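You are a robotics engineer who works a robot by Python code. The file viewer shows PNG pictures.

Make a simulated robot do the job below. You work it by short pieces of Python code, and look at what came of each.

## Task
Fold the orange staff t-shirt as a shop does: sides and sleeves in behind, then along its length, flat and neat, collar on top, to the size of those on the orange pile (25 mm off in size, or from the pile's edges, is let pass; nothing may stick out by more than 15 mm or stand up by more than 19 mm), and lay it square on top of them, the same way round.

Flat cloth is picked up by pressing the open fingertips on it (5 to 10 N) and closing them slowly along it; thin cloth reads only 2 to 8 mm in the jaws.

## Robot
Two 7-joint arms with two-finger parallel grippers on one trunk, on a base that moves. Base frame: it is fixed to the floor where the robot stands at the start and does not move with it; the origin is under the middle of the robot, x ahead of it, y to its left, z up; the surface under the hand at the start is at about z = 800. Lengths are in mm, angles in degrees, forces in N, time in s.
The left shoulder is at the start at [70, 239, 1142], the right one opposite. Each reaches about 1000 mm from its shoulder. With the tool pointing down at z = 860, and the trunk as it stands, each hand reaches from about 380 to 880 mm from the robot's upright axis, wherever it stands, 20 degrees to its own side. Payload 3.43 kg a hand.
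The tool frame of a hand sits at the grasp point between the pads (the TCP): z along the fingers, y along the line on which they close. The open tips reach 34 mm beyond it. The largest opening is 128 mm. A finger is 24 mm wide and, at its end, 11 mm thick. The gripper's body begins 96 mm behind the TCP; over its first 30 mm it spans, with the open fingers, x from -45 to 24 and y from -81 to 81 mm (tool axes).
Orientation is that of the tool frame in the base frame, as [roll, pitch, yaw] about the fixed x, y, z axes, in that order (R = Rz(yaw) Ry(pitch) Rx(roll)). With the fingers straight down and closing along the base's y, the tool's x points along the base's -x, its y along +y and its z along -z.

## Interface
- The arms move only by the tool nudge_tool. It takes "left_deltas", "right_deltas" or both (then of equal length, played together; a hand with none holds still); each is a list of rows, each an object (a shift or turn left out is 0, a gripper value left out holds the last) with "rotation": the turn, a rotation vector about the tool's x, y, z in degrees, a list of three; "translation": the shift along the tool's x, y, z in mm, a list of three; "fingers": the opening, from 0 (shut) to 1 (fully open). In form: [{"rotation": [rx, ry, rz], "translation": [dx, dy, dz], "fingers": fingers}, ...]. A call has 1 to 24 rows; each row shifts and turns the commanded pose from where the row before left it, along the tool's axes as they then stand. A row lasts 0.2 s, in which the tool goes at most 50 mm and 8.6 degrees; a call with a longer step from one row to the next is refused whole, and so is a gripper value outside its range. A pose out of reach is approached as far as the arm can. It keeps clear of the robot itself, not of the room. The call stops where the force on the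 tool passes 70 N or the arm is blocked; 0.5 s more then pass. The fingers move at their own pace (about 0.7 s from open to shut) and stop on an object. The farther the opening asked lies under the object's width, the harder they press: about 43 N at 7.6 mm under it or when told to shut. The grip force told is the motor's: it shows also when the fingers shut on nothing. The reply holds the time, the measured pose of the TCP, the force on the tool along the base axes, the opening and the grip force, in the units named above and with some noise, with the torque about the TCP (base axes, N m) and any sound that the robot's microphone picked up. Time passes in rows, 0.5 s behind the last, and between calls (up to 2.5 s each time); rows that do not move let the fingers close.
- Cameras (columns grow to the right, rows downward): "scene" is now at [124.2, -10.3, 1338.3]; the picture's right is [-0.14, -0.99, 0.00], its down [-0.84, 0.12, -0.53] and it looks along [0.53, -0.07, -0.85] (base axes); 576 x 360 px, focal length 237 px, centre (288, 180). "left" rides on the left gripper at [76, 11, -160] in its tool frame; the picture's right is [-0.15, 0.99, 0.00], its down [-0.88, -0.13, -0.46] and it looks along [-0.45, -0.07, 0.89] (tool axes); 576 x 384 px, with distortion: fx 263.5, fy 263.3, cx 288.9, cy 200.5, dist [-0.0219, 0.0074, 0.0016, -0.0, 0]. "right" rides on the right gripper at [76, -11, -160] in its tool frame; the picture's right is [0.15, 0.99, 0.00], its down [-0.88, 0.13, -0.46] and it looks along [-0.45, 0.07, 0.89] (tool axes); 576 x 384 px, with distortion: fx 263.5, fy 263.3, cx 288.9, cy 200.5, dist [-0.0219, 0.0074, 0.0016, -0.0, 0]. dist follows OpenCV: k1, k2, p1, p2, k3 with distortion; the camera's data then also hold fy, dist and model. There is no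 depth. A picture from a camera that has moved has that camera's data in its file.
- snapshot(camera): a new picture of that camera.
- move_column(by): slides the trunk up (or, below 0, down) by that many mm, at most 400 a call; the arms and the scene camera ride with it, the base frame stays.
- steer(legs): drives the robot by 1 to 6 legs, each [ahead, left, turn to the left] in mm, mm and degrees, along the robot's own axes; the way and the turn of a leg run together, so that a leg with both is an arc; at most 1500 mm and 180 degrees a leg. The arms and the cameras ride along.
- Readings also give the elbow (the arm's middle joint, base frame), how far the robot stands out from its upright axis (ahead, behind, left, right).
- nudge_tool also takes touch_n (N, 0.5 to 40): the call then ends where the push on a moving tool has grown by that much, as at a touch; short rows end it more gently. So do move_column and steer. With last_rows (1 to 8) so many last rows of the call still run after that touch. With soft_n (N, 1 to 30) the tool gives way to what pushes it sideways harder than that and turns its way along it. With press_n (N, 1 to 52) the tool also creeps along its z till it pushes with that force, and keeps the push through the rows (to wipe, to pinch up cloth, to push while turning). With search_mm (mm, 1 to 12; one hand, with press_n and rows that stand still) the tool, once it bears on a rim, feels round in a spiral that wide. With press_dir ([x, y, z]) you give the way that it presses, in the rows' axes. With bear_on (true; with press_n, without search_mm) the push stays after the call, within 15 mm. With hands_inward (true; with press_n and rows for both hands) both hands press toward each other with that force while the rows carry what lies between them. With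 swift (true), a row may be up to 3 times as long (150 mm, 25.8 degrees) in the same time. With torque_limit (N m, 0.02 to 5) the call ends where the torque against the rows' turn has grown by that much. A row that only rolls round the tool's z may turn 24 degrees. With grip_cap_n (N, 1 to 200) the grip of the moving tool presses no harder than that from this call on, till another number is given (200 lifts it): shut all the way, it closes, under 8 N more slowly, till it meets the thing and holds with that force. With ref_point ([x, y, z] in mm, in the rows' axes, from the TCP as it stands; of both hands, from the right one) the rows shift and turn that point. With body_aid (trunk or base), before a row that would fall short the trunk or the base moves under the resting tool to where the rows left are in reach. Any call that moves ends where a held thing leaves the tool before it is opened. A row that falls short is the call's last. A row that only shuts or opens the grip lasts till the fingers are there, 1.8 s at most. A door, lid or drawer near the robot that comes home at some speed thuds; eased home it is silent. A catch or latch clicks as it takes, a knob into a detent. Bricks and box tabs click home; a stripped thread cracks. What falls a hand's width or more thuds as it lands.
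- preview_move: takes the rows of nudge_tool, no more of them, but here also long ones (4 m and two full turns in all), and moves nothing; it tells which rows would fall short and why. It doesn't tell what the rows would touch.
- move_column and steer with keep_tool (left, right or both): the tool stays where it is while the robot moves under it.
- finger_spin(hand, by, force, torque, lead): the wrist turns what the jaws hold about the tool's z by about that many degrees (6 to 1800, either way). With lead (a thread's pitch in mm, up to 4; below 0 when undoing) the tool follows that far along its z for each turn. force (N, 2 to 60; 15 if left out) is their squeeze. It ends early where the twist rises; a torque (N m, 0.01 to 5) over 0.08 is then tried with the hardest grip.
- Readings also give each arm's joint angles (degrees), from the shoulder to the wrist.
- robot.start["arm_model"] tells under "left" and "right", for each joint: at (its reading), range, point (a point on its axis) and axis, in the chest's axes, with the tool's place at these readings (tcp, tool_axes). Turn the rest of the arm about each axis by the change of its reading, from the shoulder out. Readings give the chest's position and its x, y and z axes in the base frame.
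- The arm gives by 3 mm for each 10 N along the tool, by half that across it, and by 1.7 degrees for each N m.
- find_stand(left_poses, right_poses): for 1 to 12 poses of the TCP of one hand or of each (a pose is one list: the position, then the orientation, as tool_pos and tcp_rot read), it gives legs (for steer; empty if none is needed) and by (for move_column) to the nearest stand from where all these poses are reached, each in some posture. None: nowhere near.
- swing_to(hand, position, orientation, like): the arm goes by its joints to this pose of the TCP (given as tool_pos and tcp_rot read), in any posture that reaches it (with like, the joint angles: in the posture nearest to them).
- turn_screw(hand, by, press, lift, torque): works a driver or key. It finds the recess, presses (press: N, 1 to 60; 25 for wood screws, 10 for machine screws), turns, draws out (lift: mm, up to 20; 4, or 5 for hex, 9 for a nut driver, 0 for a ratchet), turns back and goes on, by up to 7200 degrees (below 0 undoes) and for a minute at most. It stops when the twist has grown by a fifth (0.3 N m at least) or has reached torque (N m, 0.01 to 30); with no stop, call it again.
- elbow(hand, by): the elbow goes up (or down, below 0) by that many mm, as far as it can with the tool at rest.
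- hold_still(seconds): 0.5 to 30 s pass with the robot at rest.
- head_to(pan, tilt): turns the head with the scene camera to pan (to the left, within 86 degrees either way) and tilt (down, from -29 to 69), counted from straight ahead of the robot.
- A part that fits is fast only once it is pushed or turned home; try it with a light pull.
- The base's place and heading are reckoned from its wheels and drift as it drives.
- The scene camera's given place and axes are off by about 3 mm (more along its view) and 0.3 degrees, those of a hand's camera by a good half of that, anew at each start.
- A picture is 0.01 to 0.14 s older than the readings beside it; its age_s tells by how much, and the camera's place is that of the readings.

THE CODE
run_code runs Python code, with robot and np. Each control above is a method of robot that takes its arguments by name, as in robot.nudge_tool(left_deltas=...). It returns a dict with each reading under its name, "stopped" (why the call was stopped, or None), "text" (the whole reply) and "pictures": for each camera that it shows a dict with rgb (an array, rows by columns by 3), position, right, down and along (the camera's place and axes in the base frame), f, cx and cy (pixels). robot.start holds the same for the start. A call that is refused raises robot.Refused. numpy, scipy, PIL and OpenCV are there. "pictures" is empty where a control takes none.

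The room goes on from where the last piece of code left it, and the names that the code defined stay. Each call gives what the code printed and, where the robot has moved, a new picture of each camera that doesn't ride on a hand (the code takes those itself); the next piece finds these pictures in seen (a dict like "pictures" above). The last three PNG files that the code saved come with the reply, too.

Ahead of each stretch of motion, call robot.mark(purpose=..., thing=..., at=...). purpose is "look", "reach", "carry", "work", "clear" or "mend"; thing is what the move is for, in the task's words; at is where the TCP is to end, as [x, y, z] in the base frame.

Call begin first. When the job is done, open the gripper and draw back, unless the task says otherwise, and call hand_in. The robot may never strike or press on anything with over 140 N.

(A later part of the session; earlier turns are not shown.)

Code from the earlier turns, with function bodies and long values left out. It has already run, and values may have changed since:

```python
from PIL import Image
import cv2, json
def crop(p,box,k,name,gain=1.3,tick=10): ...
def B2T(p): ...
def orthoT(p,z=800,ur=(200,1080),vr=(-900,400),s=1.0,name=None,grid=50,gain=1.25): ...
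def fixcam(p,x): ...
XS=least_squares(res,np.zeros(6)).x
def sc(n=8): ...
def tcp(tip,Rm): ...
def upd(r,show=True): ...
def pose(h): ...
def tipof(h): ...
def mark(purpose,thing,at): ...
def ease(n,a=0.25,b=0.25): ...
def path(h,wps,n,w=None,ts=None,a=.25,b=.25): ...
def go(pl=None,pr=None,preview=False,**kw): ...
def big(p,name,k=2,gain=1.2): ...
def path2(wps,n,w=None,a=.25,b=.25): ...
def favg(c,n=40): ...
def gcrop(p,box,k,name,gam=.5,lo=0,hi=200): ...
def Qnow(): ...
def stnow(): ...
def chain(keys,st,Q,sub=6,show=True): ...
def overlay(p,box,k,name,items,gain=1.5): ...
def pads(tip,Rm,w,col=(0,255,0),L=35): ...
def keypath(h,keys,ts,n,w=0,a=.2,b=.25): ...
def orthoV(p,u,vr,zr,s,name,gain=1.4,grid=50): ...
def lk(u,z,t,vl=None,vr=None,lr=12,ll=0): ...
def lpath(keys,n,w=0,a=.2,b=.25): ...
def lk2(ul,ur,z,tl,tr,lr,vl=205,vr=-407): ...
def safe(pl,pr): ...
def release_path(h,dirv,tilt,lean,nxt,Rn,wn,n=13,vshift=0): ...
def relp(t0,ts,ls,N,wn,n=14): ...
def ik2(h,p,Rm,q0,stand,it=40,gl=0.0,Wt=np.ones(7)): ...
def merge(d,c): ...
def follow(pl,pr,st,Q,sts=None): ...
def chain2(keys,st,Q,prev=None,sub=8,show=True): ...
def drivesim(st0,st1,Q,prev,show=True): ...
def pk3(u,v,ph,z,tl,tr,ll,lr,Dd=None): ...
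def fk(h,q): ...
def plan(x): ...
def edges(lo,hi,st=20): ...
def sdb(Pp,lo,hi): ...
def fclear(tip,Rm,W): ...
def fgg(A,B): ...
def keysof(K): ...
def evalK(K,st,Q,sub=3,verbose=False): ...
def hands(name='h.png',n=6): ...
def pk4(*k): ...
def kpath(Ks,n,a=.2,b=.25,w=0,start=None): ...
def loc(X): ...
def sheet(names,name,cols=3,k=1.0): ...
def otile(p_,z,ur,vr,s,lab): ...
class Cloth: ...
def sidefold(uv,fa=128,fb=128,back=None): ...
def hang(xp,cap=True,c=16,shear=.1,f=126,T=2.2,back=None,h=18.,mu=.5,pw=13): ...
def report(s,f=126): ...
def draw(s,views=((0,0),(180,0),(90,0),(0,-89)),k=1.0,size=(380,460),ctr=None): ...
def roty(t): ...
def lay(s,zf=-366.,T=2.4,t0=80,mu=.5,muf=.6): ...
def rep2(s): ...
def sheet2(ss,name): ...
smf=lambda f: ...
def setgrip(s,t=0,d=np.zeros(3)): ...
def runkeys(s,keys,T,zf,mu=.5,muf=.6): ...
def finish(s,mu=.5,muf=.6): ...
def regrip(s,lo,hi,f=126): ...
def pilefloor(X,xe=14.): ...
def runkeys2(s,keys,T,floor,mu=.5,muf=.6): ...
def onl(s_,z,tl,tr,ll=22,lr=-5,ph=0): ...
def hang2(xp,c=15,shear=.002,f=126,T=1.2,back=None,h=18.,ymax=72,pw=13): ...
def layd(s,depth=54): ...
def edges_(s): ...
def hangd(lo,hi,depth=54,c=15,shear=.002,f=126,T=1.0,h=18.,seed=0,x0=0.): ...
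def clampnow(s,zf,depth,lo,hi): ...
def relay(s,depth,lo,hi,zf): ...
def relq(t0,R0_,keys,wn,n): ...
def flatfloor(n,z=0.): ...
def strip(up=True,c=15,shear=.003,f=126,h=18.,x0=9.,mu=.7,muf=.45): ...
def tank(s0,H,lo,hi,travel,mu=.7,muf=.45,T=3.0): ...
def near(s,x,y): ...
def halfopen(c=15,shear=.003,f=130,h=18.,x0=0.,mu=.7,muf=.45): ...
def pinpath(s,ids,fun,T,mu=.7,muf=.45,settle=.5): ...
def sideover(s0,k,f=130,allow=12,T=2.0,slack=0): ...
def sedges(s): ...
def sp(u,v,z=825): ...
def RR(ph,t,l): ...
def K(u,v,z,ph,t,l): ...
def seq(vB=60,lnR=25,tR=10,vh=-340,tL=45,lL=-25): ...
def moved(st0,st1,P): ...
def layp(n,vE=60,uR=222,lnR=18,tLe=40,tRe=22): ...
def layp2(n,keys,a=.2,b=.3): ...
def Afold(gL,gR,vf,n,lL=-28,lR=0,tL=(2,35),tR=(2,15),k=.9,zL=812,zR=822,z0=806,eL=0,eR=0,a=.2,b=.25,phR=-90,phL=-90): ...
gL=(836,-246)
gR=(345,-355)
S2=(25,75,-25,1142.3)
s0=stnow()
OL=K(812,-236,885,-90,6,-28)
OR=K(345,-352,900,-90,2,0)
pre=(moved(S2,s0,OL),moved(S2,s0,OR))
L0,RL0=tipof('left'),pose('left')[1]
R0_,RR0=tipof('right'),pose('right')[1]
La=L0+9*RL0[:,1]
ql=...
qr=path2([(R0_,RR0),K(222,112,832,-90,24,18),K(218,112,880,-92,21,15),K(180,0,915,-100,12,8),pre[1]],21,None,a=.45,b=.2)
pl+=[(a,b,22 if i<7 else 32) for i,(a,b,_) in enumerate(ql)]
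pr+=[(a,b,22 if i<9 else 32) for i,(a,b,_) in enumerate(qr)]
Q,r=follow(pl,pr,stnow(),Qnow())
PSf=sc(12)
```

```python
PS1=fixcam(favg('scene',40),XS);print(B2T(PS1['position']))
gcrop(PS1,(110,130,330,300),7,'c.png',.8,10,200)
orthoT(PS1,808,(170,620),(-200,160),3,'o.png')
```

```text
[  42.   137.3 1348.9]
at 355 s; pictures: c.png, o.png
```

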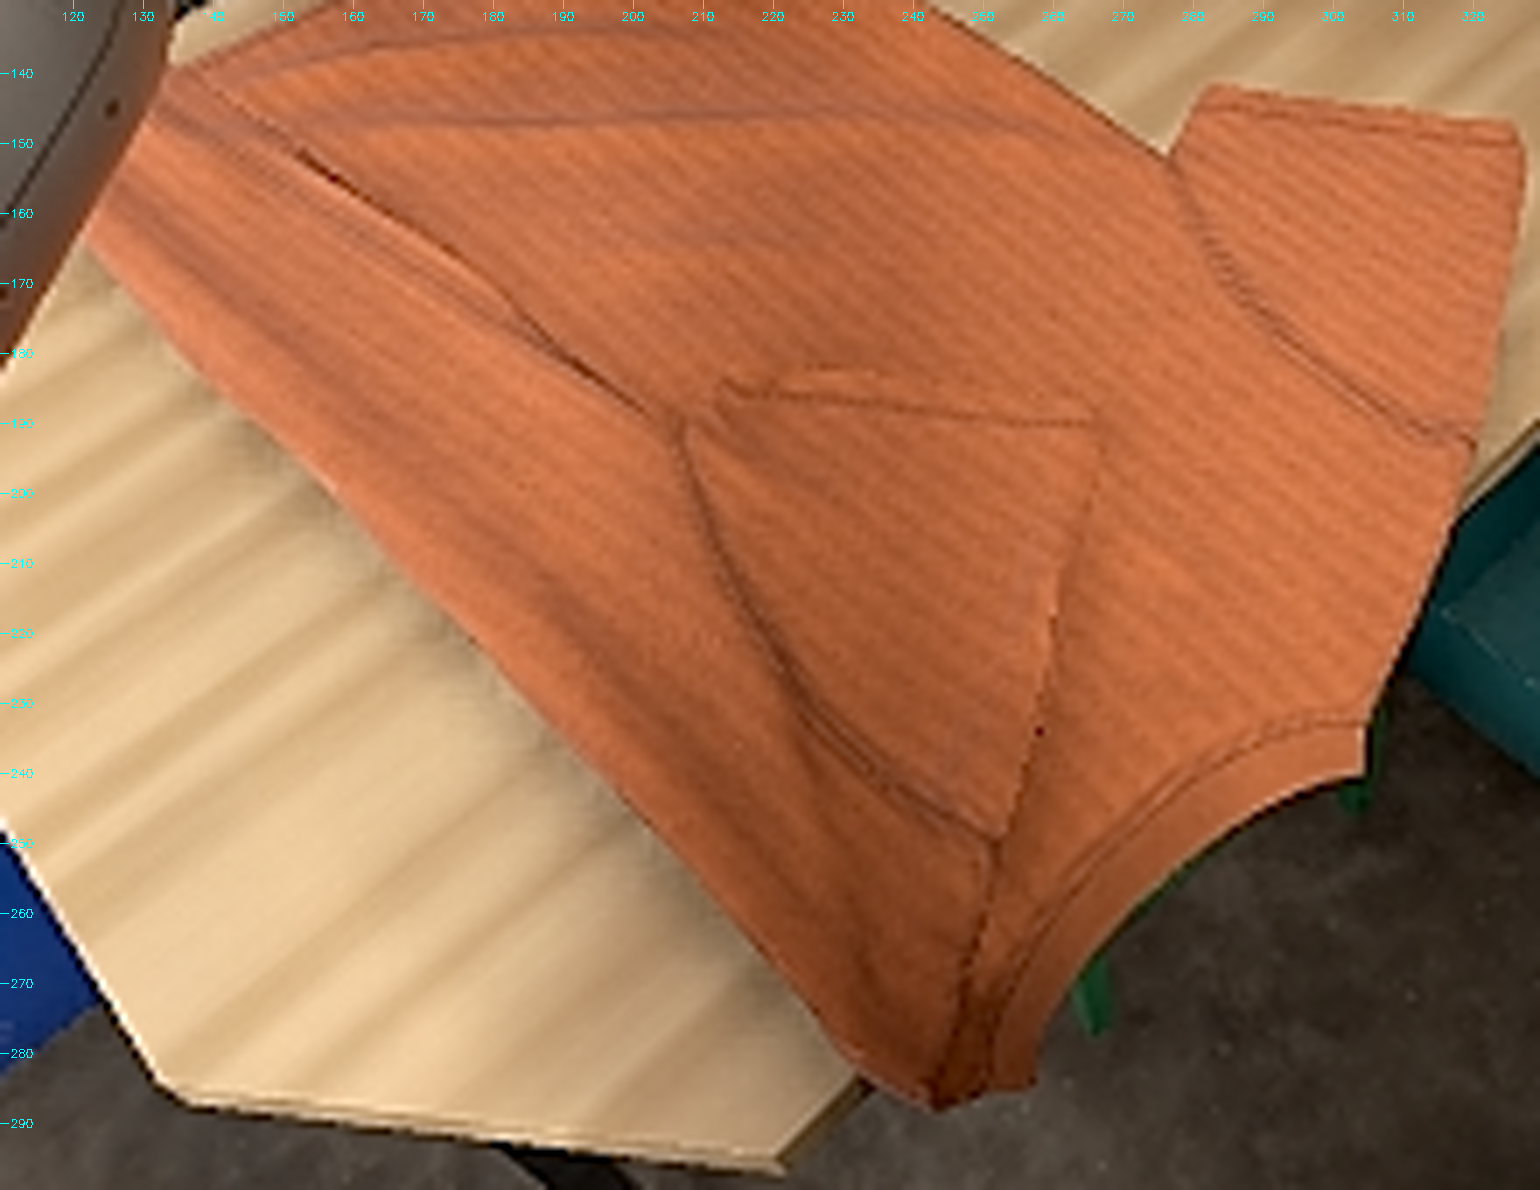

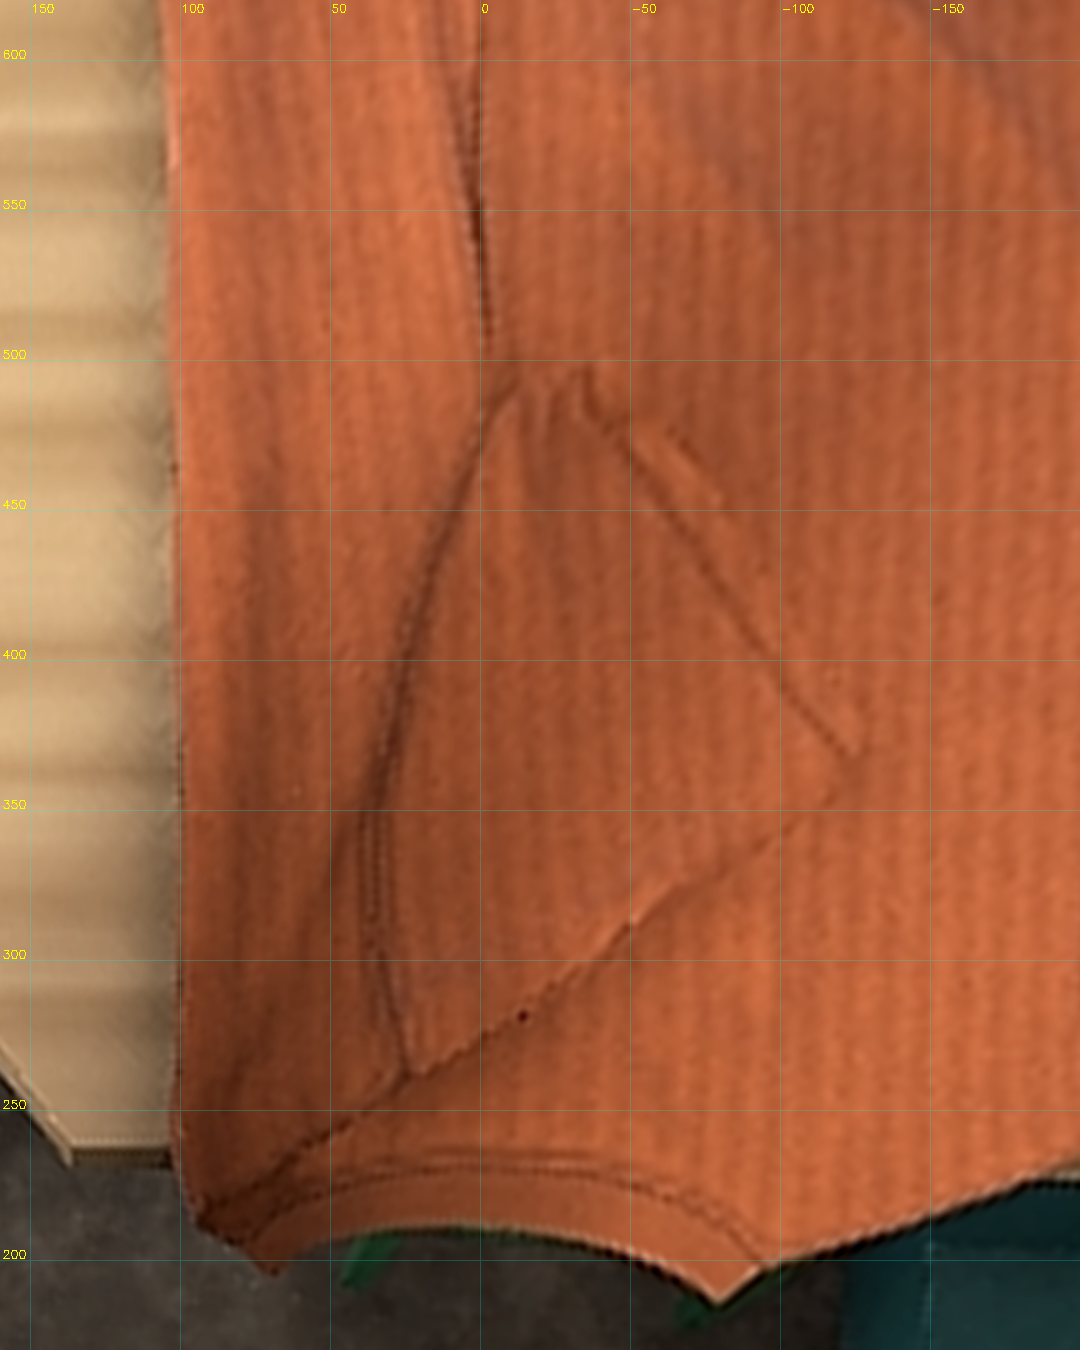

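```python
TL=K(600,88,842,-90,2,-10);TR=K(264,84,842,-90,2,8)
n=17
pl=path('left',[K(588,-60,880,-95,4,-14),K(598,68,862,-91,2,-11),TL],n,50,a=.25,b=.35)
pr=path('right',[K(200,-60,890,-98,2,5),K(256,62,866,-91,2,8),TR],n,50,a=.25,b=.35)
Q,r=follow(pl,pr,stnow(),Qnow());print(r)
if r['err']<10 and r['gg']>40 and safe(pl,pr):
    mark('mend','left side fold of the orange staff t-shirt',tcp(*K(264,84,809,-90,2,8)))
    go(pl,pr)
    PL=favg('left',16);PR=favg('right',16);PSf=sc(10)
    im=np.hstack([PL['rgb'],PR['rgb']]);Image.fromarray(np.clip(cv2.resize(im,None,fx=1.5,fy=1.5,interpolation=cv2.INTER_CUBIC)*1.3,0,255).astype(np.uint8)).save('h.png')
    t1=otile(PR,808,(170,400),(-130,150),3,'right z808');t2=otile(PS1,808,(170,400),(-130,150),3,'scene z808')
    Image.fromarray(np.hstack([t1,t2])).save('o.png');print(B2T(PR['position']),B2T(PL['position']))
```

```text
{'err': 0, 'L': [85, 63, -90, 118, 76, -88, -76], 'eL': [598, 432, 1124], 'cL': {}, 'R': [88, -8, -94, 113, -86, 91, 74], 'eR': [176, -220, 1129], 'cR': {}, 'gg': 128, 'ad': 251}
max step {'left_deltas': (np.float64(35.0), np.float64(2.5)), 'right_deltas': (np.float64(32.9), np.float64(1.9))}
every row is in reach
max step {'left_deltas': (np.float64(35.0), np.float64(2.5)), 'right_deltas': (np.float64(32.9), np.float64(1.9))}
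t 359.4 stopped None
left tip [600.6  87.9 841.4] z [ 0.2 -0.  -1. ] y [-0. -1.  0.] F [-1.4  0.9  0. ] w 50.3 g 0.1 q [ 84  63 -89 120  75 -88 -76] elb [ 600.  434. 1126.]
right tip [264.4  82.7 842.1] z [-0.1 -0.  -1. ] y [-0. -1.  0.] F [-4.1 -2.7 -8.1] w 50.3 g 0.0 q [ 88  -8 -95 114 -87  91  75] elb [ 178. -222. 1132.]
base [-74.3, 232.8, -40.9] chest [-66.3, 231.4, 1148.3]
  > left joints allow a turn about the tool's z of: [90.0, -250.0]
  > right joints allow a turn about the tool's z of: [100.0, -240.0]
  > stops so far: 1
[ 366.1  100.6 1022.2] [ 642.5   84.8 1045.4]
at 359 s; pictures: scene, h.png, _t.png, o.png
```

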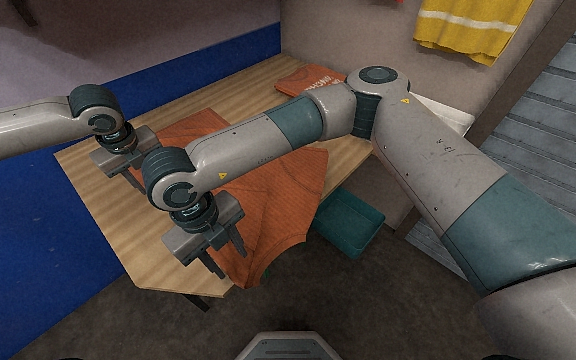

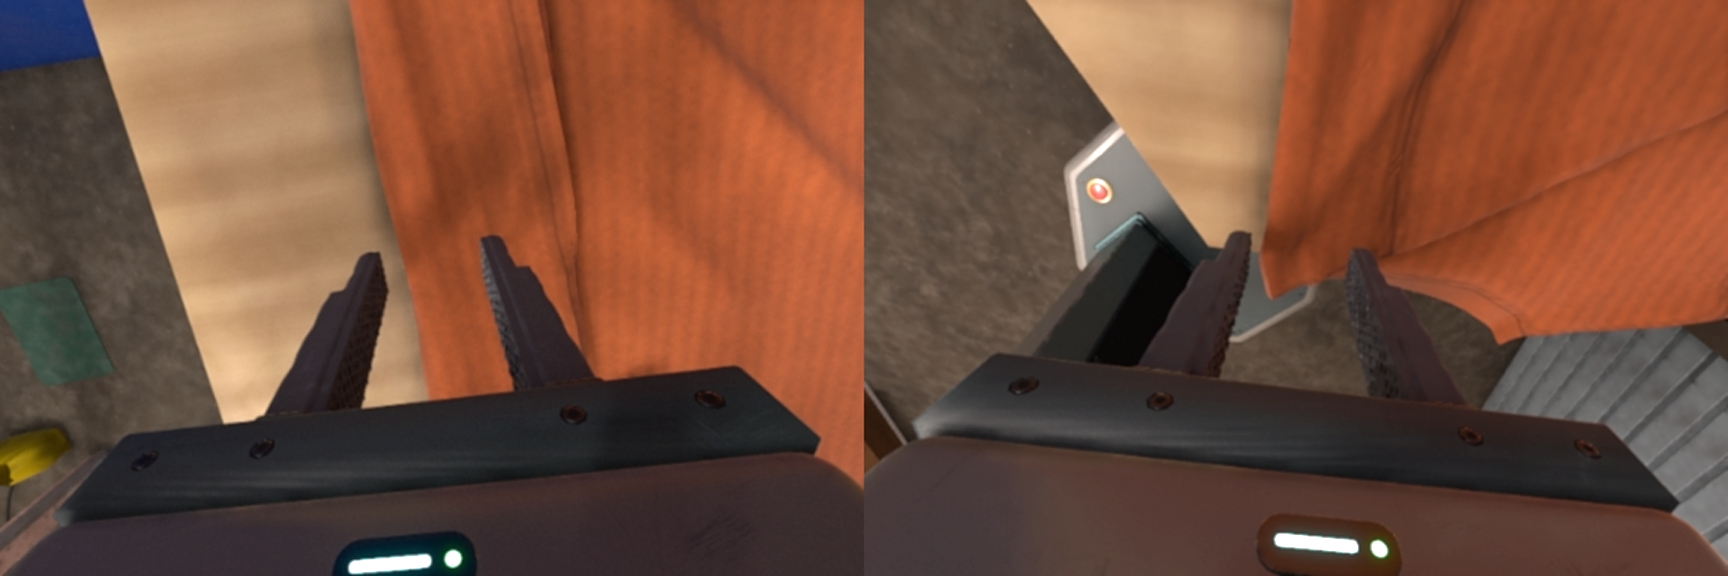

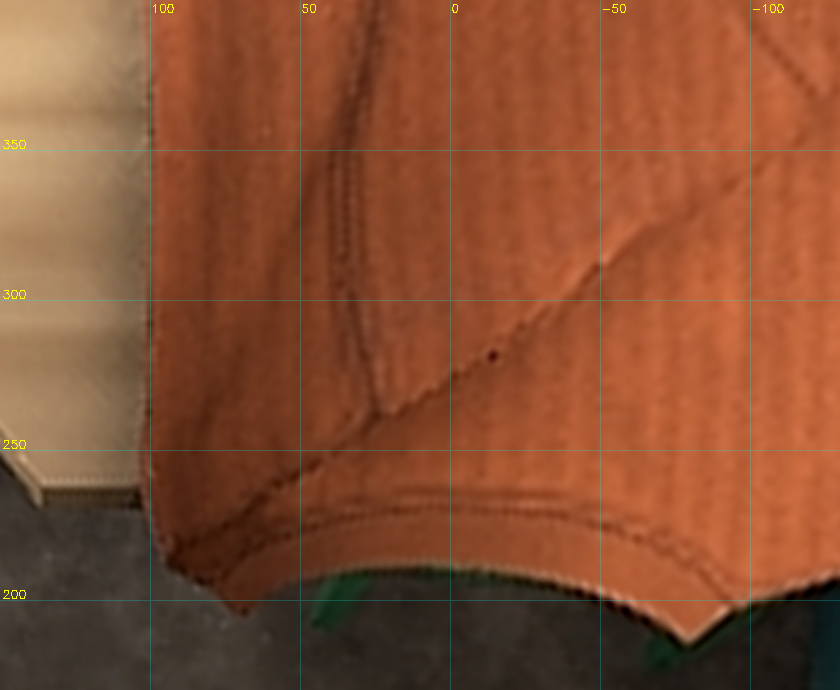

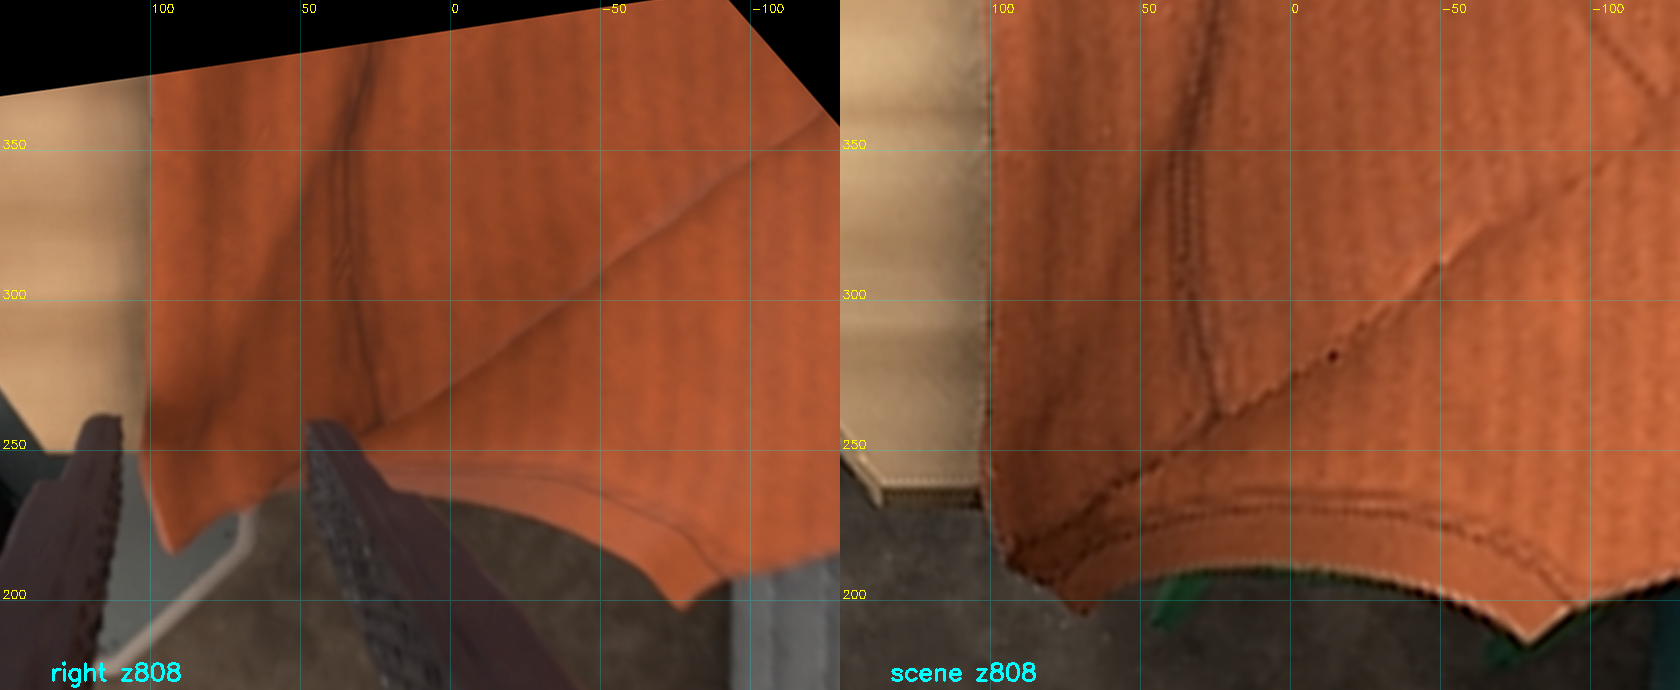

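```python
RLm=RR(-90,2,-10);RRm=RR(-90,2,8)
pl=path('left',[(np.array([602.,88,809]),RLm)],6,50,a=.2,b=.4);pr=path('right',[(np.array([268.,84,809]),RRm)],6,50,a=.2,b=.4)
if safe(pl,pr):
    go(pl,pr,touch_n=4)
    A0=(favg('left',10),favg('right',10))
    pl=path('left',[(tipof('left')+[0,10,0],RLm)],5,50);pr=path('right',[(tipof('right')+[0,18,0],RRm)],5,50)
    go(pl,pr)
    A1=(favg('left',10),favg('right',10))
    Image.fromarray(np.vstack([np.hstack([otile(A[0],810,(560,720),(-60,150),3.5,'L'),otile(A[1],812,(205,365),(-110,150),3.5,'R')]) for A in(A0,A1)])).save('o.png')
```

```text
max step {'left_deltas': (np.float64(6.9), np.float64(0.1)), 'right_deltas': (np.float64(7.1), np.float64(0.1))}
every row is in reach
max step {'left_deltas': (np.float64(6.9), np.float64(0.1)), 'right_deltas': (np.float64(7.1), np.float64(0.1))}
t 361.4 stopped None
left tip [601.6  88.1 809.1] z [ 0.2 -0.  -1. ] y [ 0. -1.  0.] F [-0.7 -1.1  1.3] w 50.3 g 0.1 q [ 81  62 -90 119  72 -86 -75] elb [ 600.  431. 1112.]
right tip [267.8  84.1 809. ] z [-0.1 -0.  -1. ] y [-0. -1.  0.] F [-0.5  0.8 -0.4] w 50.3 g 0.1 q [ 85  -8 -98 113 -90  90  74] elb [ 179. -218. 1110.]
base [-74.3, 232.8, -40.9] chest [-66.3, 231.4, 1148.3]
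  > left joints allow a turn about the tool's z of: [100.0, -250.0]
  > right joints allow a turn about the tool's z of: [100.0, -240.0]
  > stops so far: 1
max step {'left_deltas': (np.float64(2.4), np.float64(0.1)), 'right_deltas': (np.float64(4.4), np.float64(0.1))}
t 362.8 stopped None
left tip [601.9  97.9 808.7] z [ 0.2 -0.  -1. ] y [ 0. -1.  0.] F [-0.8 -0.5  0.9] w 50.3 g 0.1 q [ 80  64 -90 120  72 -85 -75] elb [ 598.  441. 1113.]
right tip [268.2 101.9 809.6] z [-0.1 -0.  -1. ] y [ 0. -1.  0.] F [-0.1  0.9 -0.6] w 50.3 g 0.0 q [ 85 -10 -98 112 -90  89  75] elb [ 187. -205. 1108.]
base [-74.3, 232.8, -40.9] chest [-66.3, 231.6, 1148.3]
  > left joints allow a turn about the tool's z of: [100.0, -250.0]
  > right joints allow a turn about the tool's z of: [90.0, -240.0]
  > stops so far: 1
at 363 s; pictures: scene, _t.png, o.png
```

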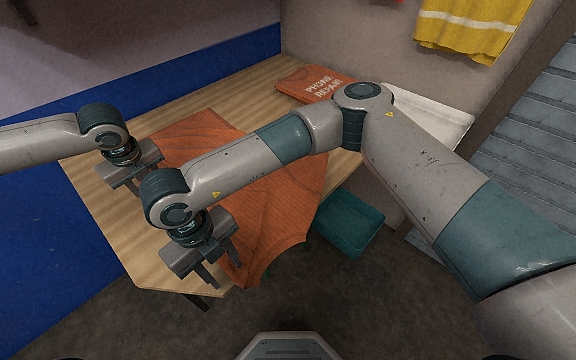

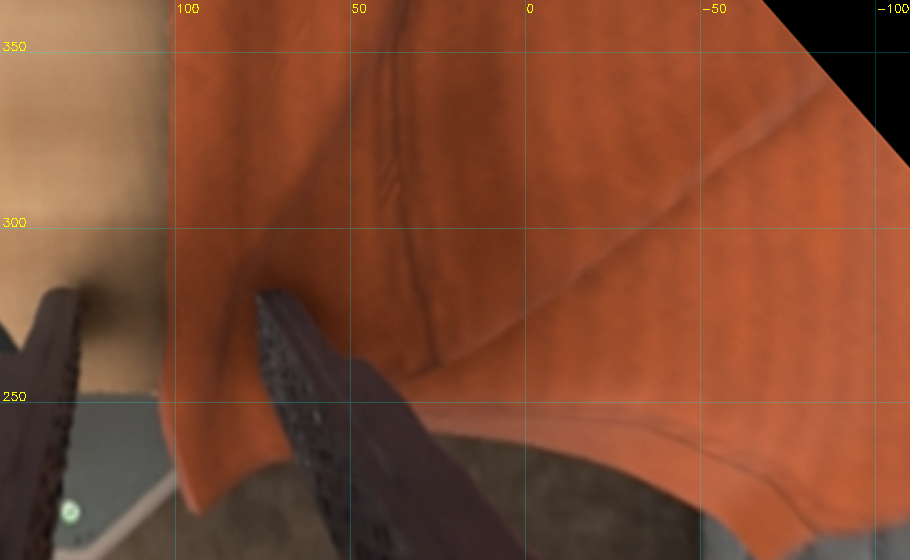

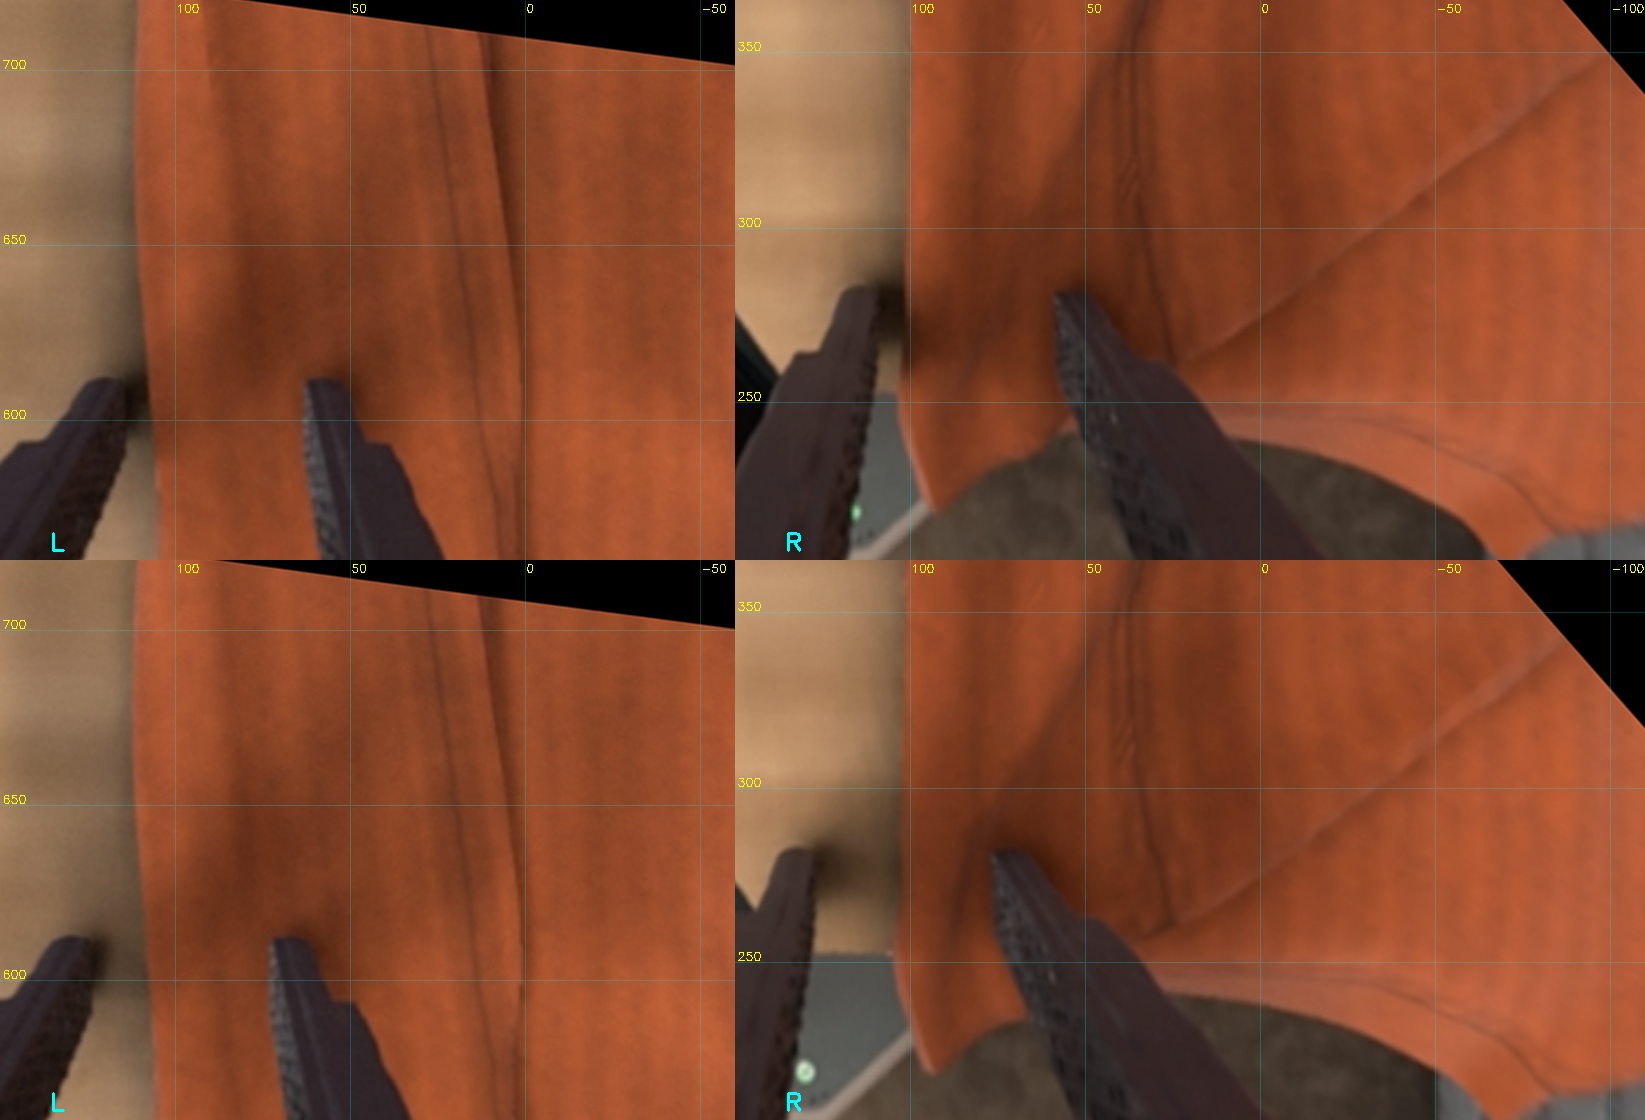

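```python
RLm=RR(-90,0,-10);RRm=RR(-90,0,8)
pl=path('left',[(np.array([602.,70,822]),RLm),(np.array([602.,56,810]),RLm)],7,14);pr=path('right',[(np.array([272.,74,822]),RRm),(np.array([277.,50,810]),RRm)],7,14)
pl=[(a,b,50 if i<2 else 14) for i,(a,b,w) in enumerate(pl)];pr=[(a,b,50 if i<2 else 14) for i,(a,b,w) in enumerate(pr)]
if safe(pl,pr):
    go(pl,pr)
    A0=(favg('left',10),favg('right',10))
    rl=[{}]*4+[{'translation':[0,-2,0]}]*4;rr=[{}]*4+[{'translation':[0,-4,0]}]*4
    upd(robot.nudge_tool(left_deltas=rl,right_deltas=rr,press_n=3))
    A1=(favg('left',10),favg('right',10))
    Image.fromarray(np.vstack([np.hstack([otile(A[0],804,(560,720),(-60,150),3.5,'L'),otile(A[1],804,(185,345),(-110,150),3.5,'R')]) for A in(A0,A1)])).save('o.png')
```

```text
max step {'left_deltas': (np.float64(10.1), np.float64(0.5)), 'right_deltas': (np.float64(11.0), np.float64(0.5))}
every row is in reach
max step {'left_deltas': (np.float64(10.1), np.float64(0.5)), 'right_deltas': (np.float64(11.0), np.float64(0.5))}
t 364.8 stopped None
left tip [601.7  56.2 810.4] z [ 0.2 -0.  -1. ] y [-0. -1.  0.] F [-0.4  0.1  2.3] w 14.4 g 0.1 q [ 81  57 -90 114  73 -88 -75] elb [ 605.  391. 1109.]
right tip [276.7  50.6 809.7] z [-0.1  0.  -1. ] y [-0. -1. -0.] F [-1.   1.2 -0.1] w 14.4 g 0.1 q [ 85  -3 -97 112 -90  89  68] elb [ 156. -248. 1108.]
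base [-74.3, 232.8, -40.9] chest [-66.5, 231.1, 1148.3]
  > left joints allow a turn about the tool's z of: [100.0, -250.0]
  > right joints allow a turn about the tool's z of: [100.0, -240.0]
  > stops so far: 1
t 367.0 stopped None
left tip [601.9  64.  810.2] z [ 0.2 -0.  -1. ] y [-0. -1.  0.] F [-0.5 -1.8  2.9] w 14.1 g 0.1 q [ 81  58 -90 115  73 -88 -75] elb [ 604.  399. 1109.]
right tip [275.8  65.4 806.5] z [-0.1 -0.  -1. ] y [-0. -1.  0.] F [ 0.7 -1.7  2. ] w 14.4 g 0.1 q [ 85  -5 -97 112 -90  88  70] elb [ 164. -237. 1105.]
base [-74.3, 232.7, -40.9] chest [-66.5, 231.1, 1148.3]
  > left joints allow a turn about the tool's z of: [100.0, -250.0]
  > right joints allow a turn about the tool's z of: [100.0, -240.0]
  > stops so far: 1
at 367 s; pictures: scene, _t.png, o.png
```

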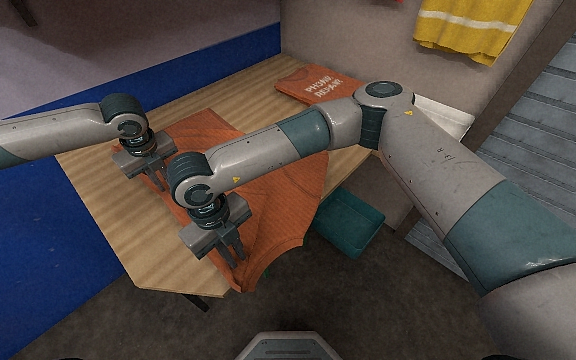

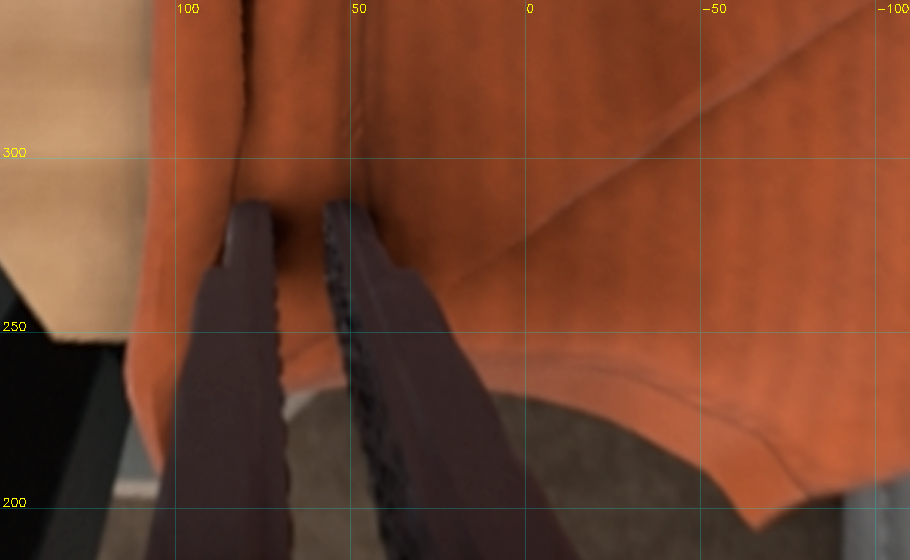

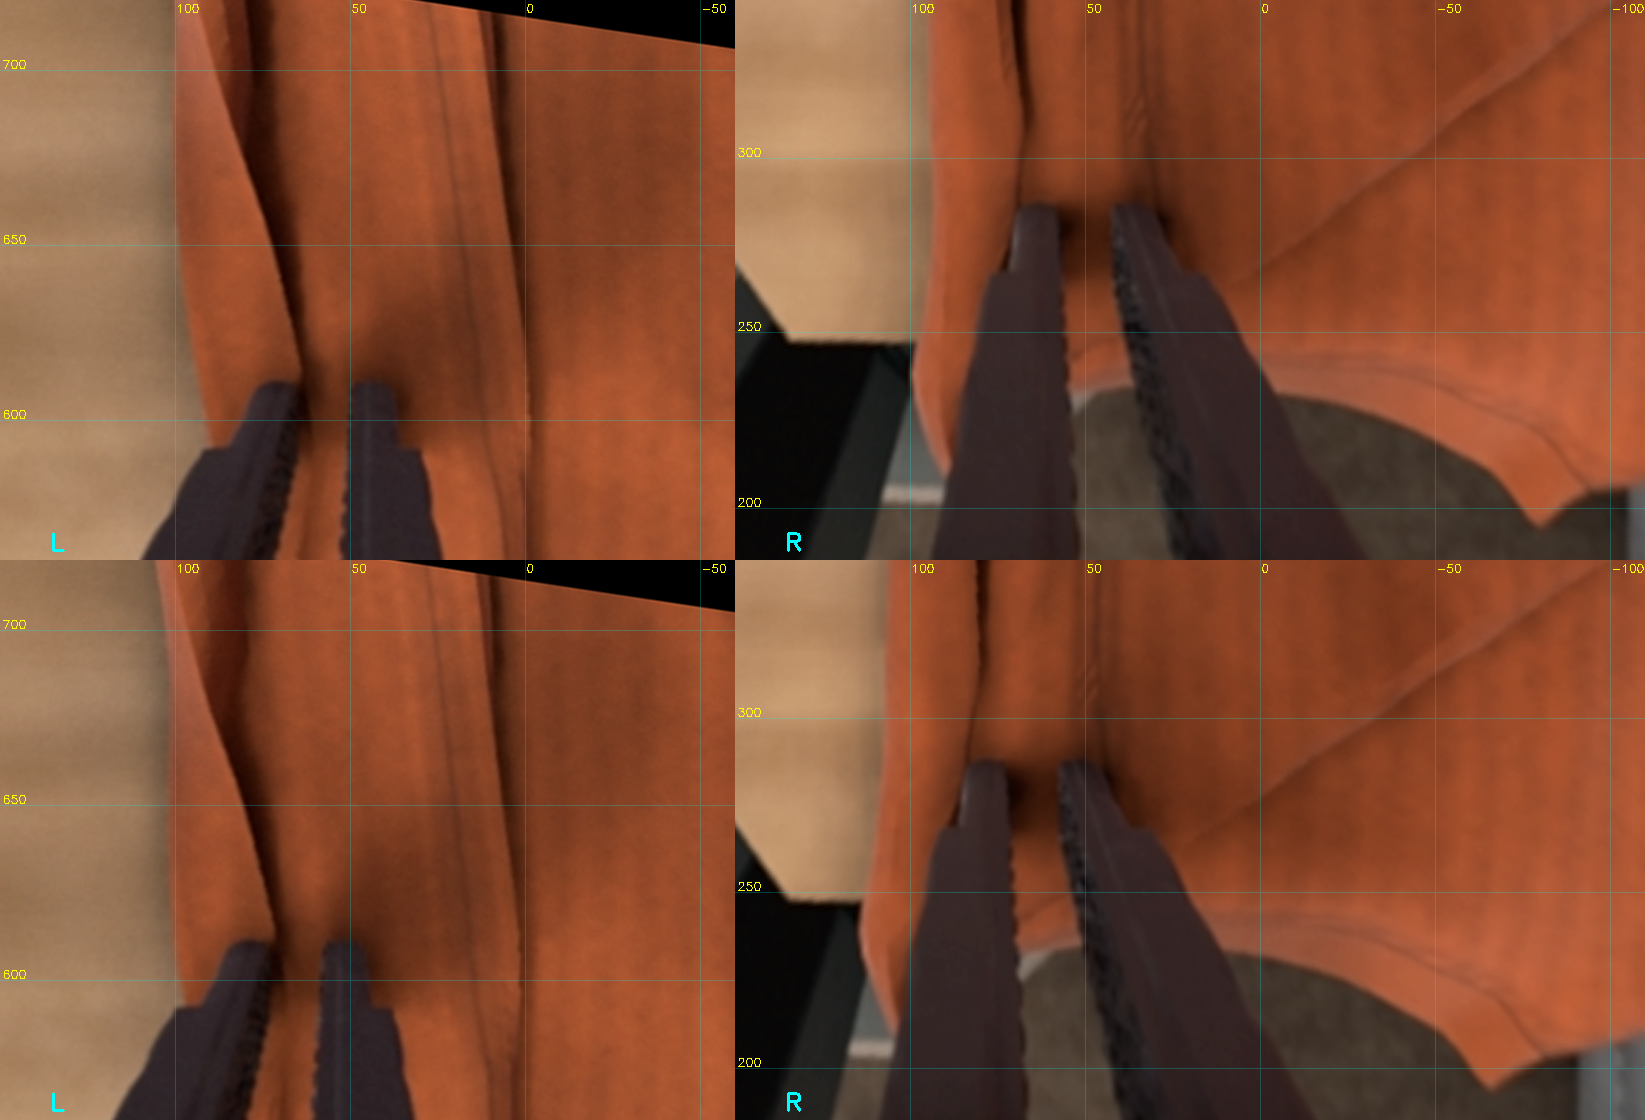

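```python
L0,R0_=tipof('left'),tipof('right')
def openout(t0,Rm,dz,w0=14,w1=62):
    out=[(t0+[0,0,dz*.6],Rm,w0),(t0+[0,1.5,dz],Rm,w0+3.5)]
    for f in (.2,.4,.6,.8,1,1):
        w=w0+(w1-w0)*f;out.append((t0+[0,(w-w0)/2,dz],Rm,w))
    return out
pl=openout(L0,RLm,9);pr=openout(R0_,RRm,9)
if safe(pl,pr):
    go(pl,pr)
    A1=(favg('left',10),favg('right',10));PSf=sc(10)
    Image.fromarray(np.hstack([otile(A1[0],806,(520,740),(-60,170),3.5,'L'),otile(A1[1],806,(175,395),(-110,170),3.5,'R')])).save('o.png')
    crop(PSf,(100,130,330,310),6,'s.png',1.25)
```

```text
max step {'left_deltas': (np.float64(5.4), np.float64(0.3)), 'right_deltas': (np.float64(5.4), np.float64(0.2))}
every row is in reach
max step {'left_deltas': (np.float64(5.4), np.float64(0.3)), 'right_deltas': (np.float64(5.4), np.float64(0.2))}
t 369.0 stopped None
left tip [602.4  87.9 818.4] z [ 0.2  0.  -1. ] y [-0. -1. -0.] F [-1.3 -1.2  0.1] w 62.2 g 0.0 q [ 81  61 -89 118  73 -89 -76] elb [ 602.  422. 1114.]
right tip [275.9  90.1 814.9] z [-0.1  0.  -1. ] y [-0. -1.  0.] F [-0.1 -0.5  0.1] w 62.2 g 0.1 q [ 85  -8 -96 111 -89  89  72] elb [ 178. -220. 1108.]
base [-74.3, 232.8, -40.9] chest [-66.3, 231.6, 1148.3]
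  > left joints allow a turn about the tool's z of: [100.0, -250.0]
  > right joints allow a turn about the tool's z of: [100.0, -240.0]
  > stops so far: 1
at 369 s; pictures: scene, _t.png, o.png, s.png
```

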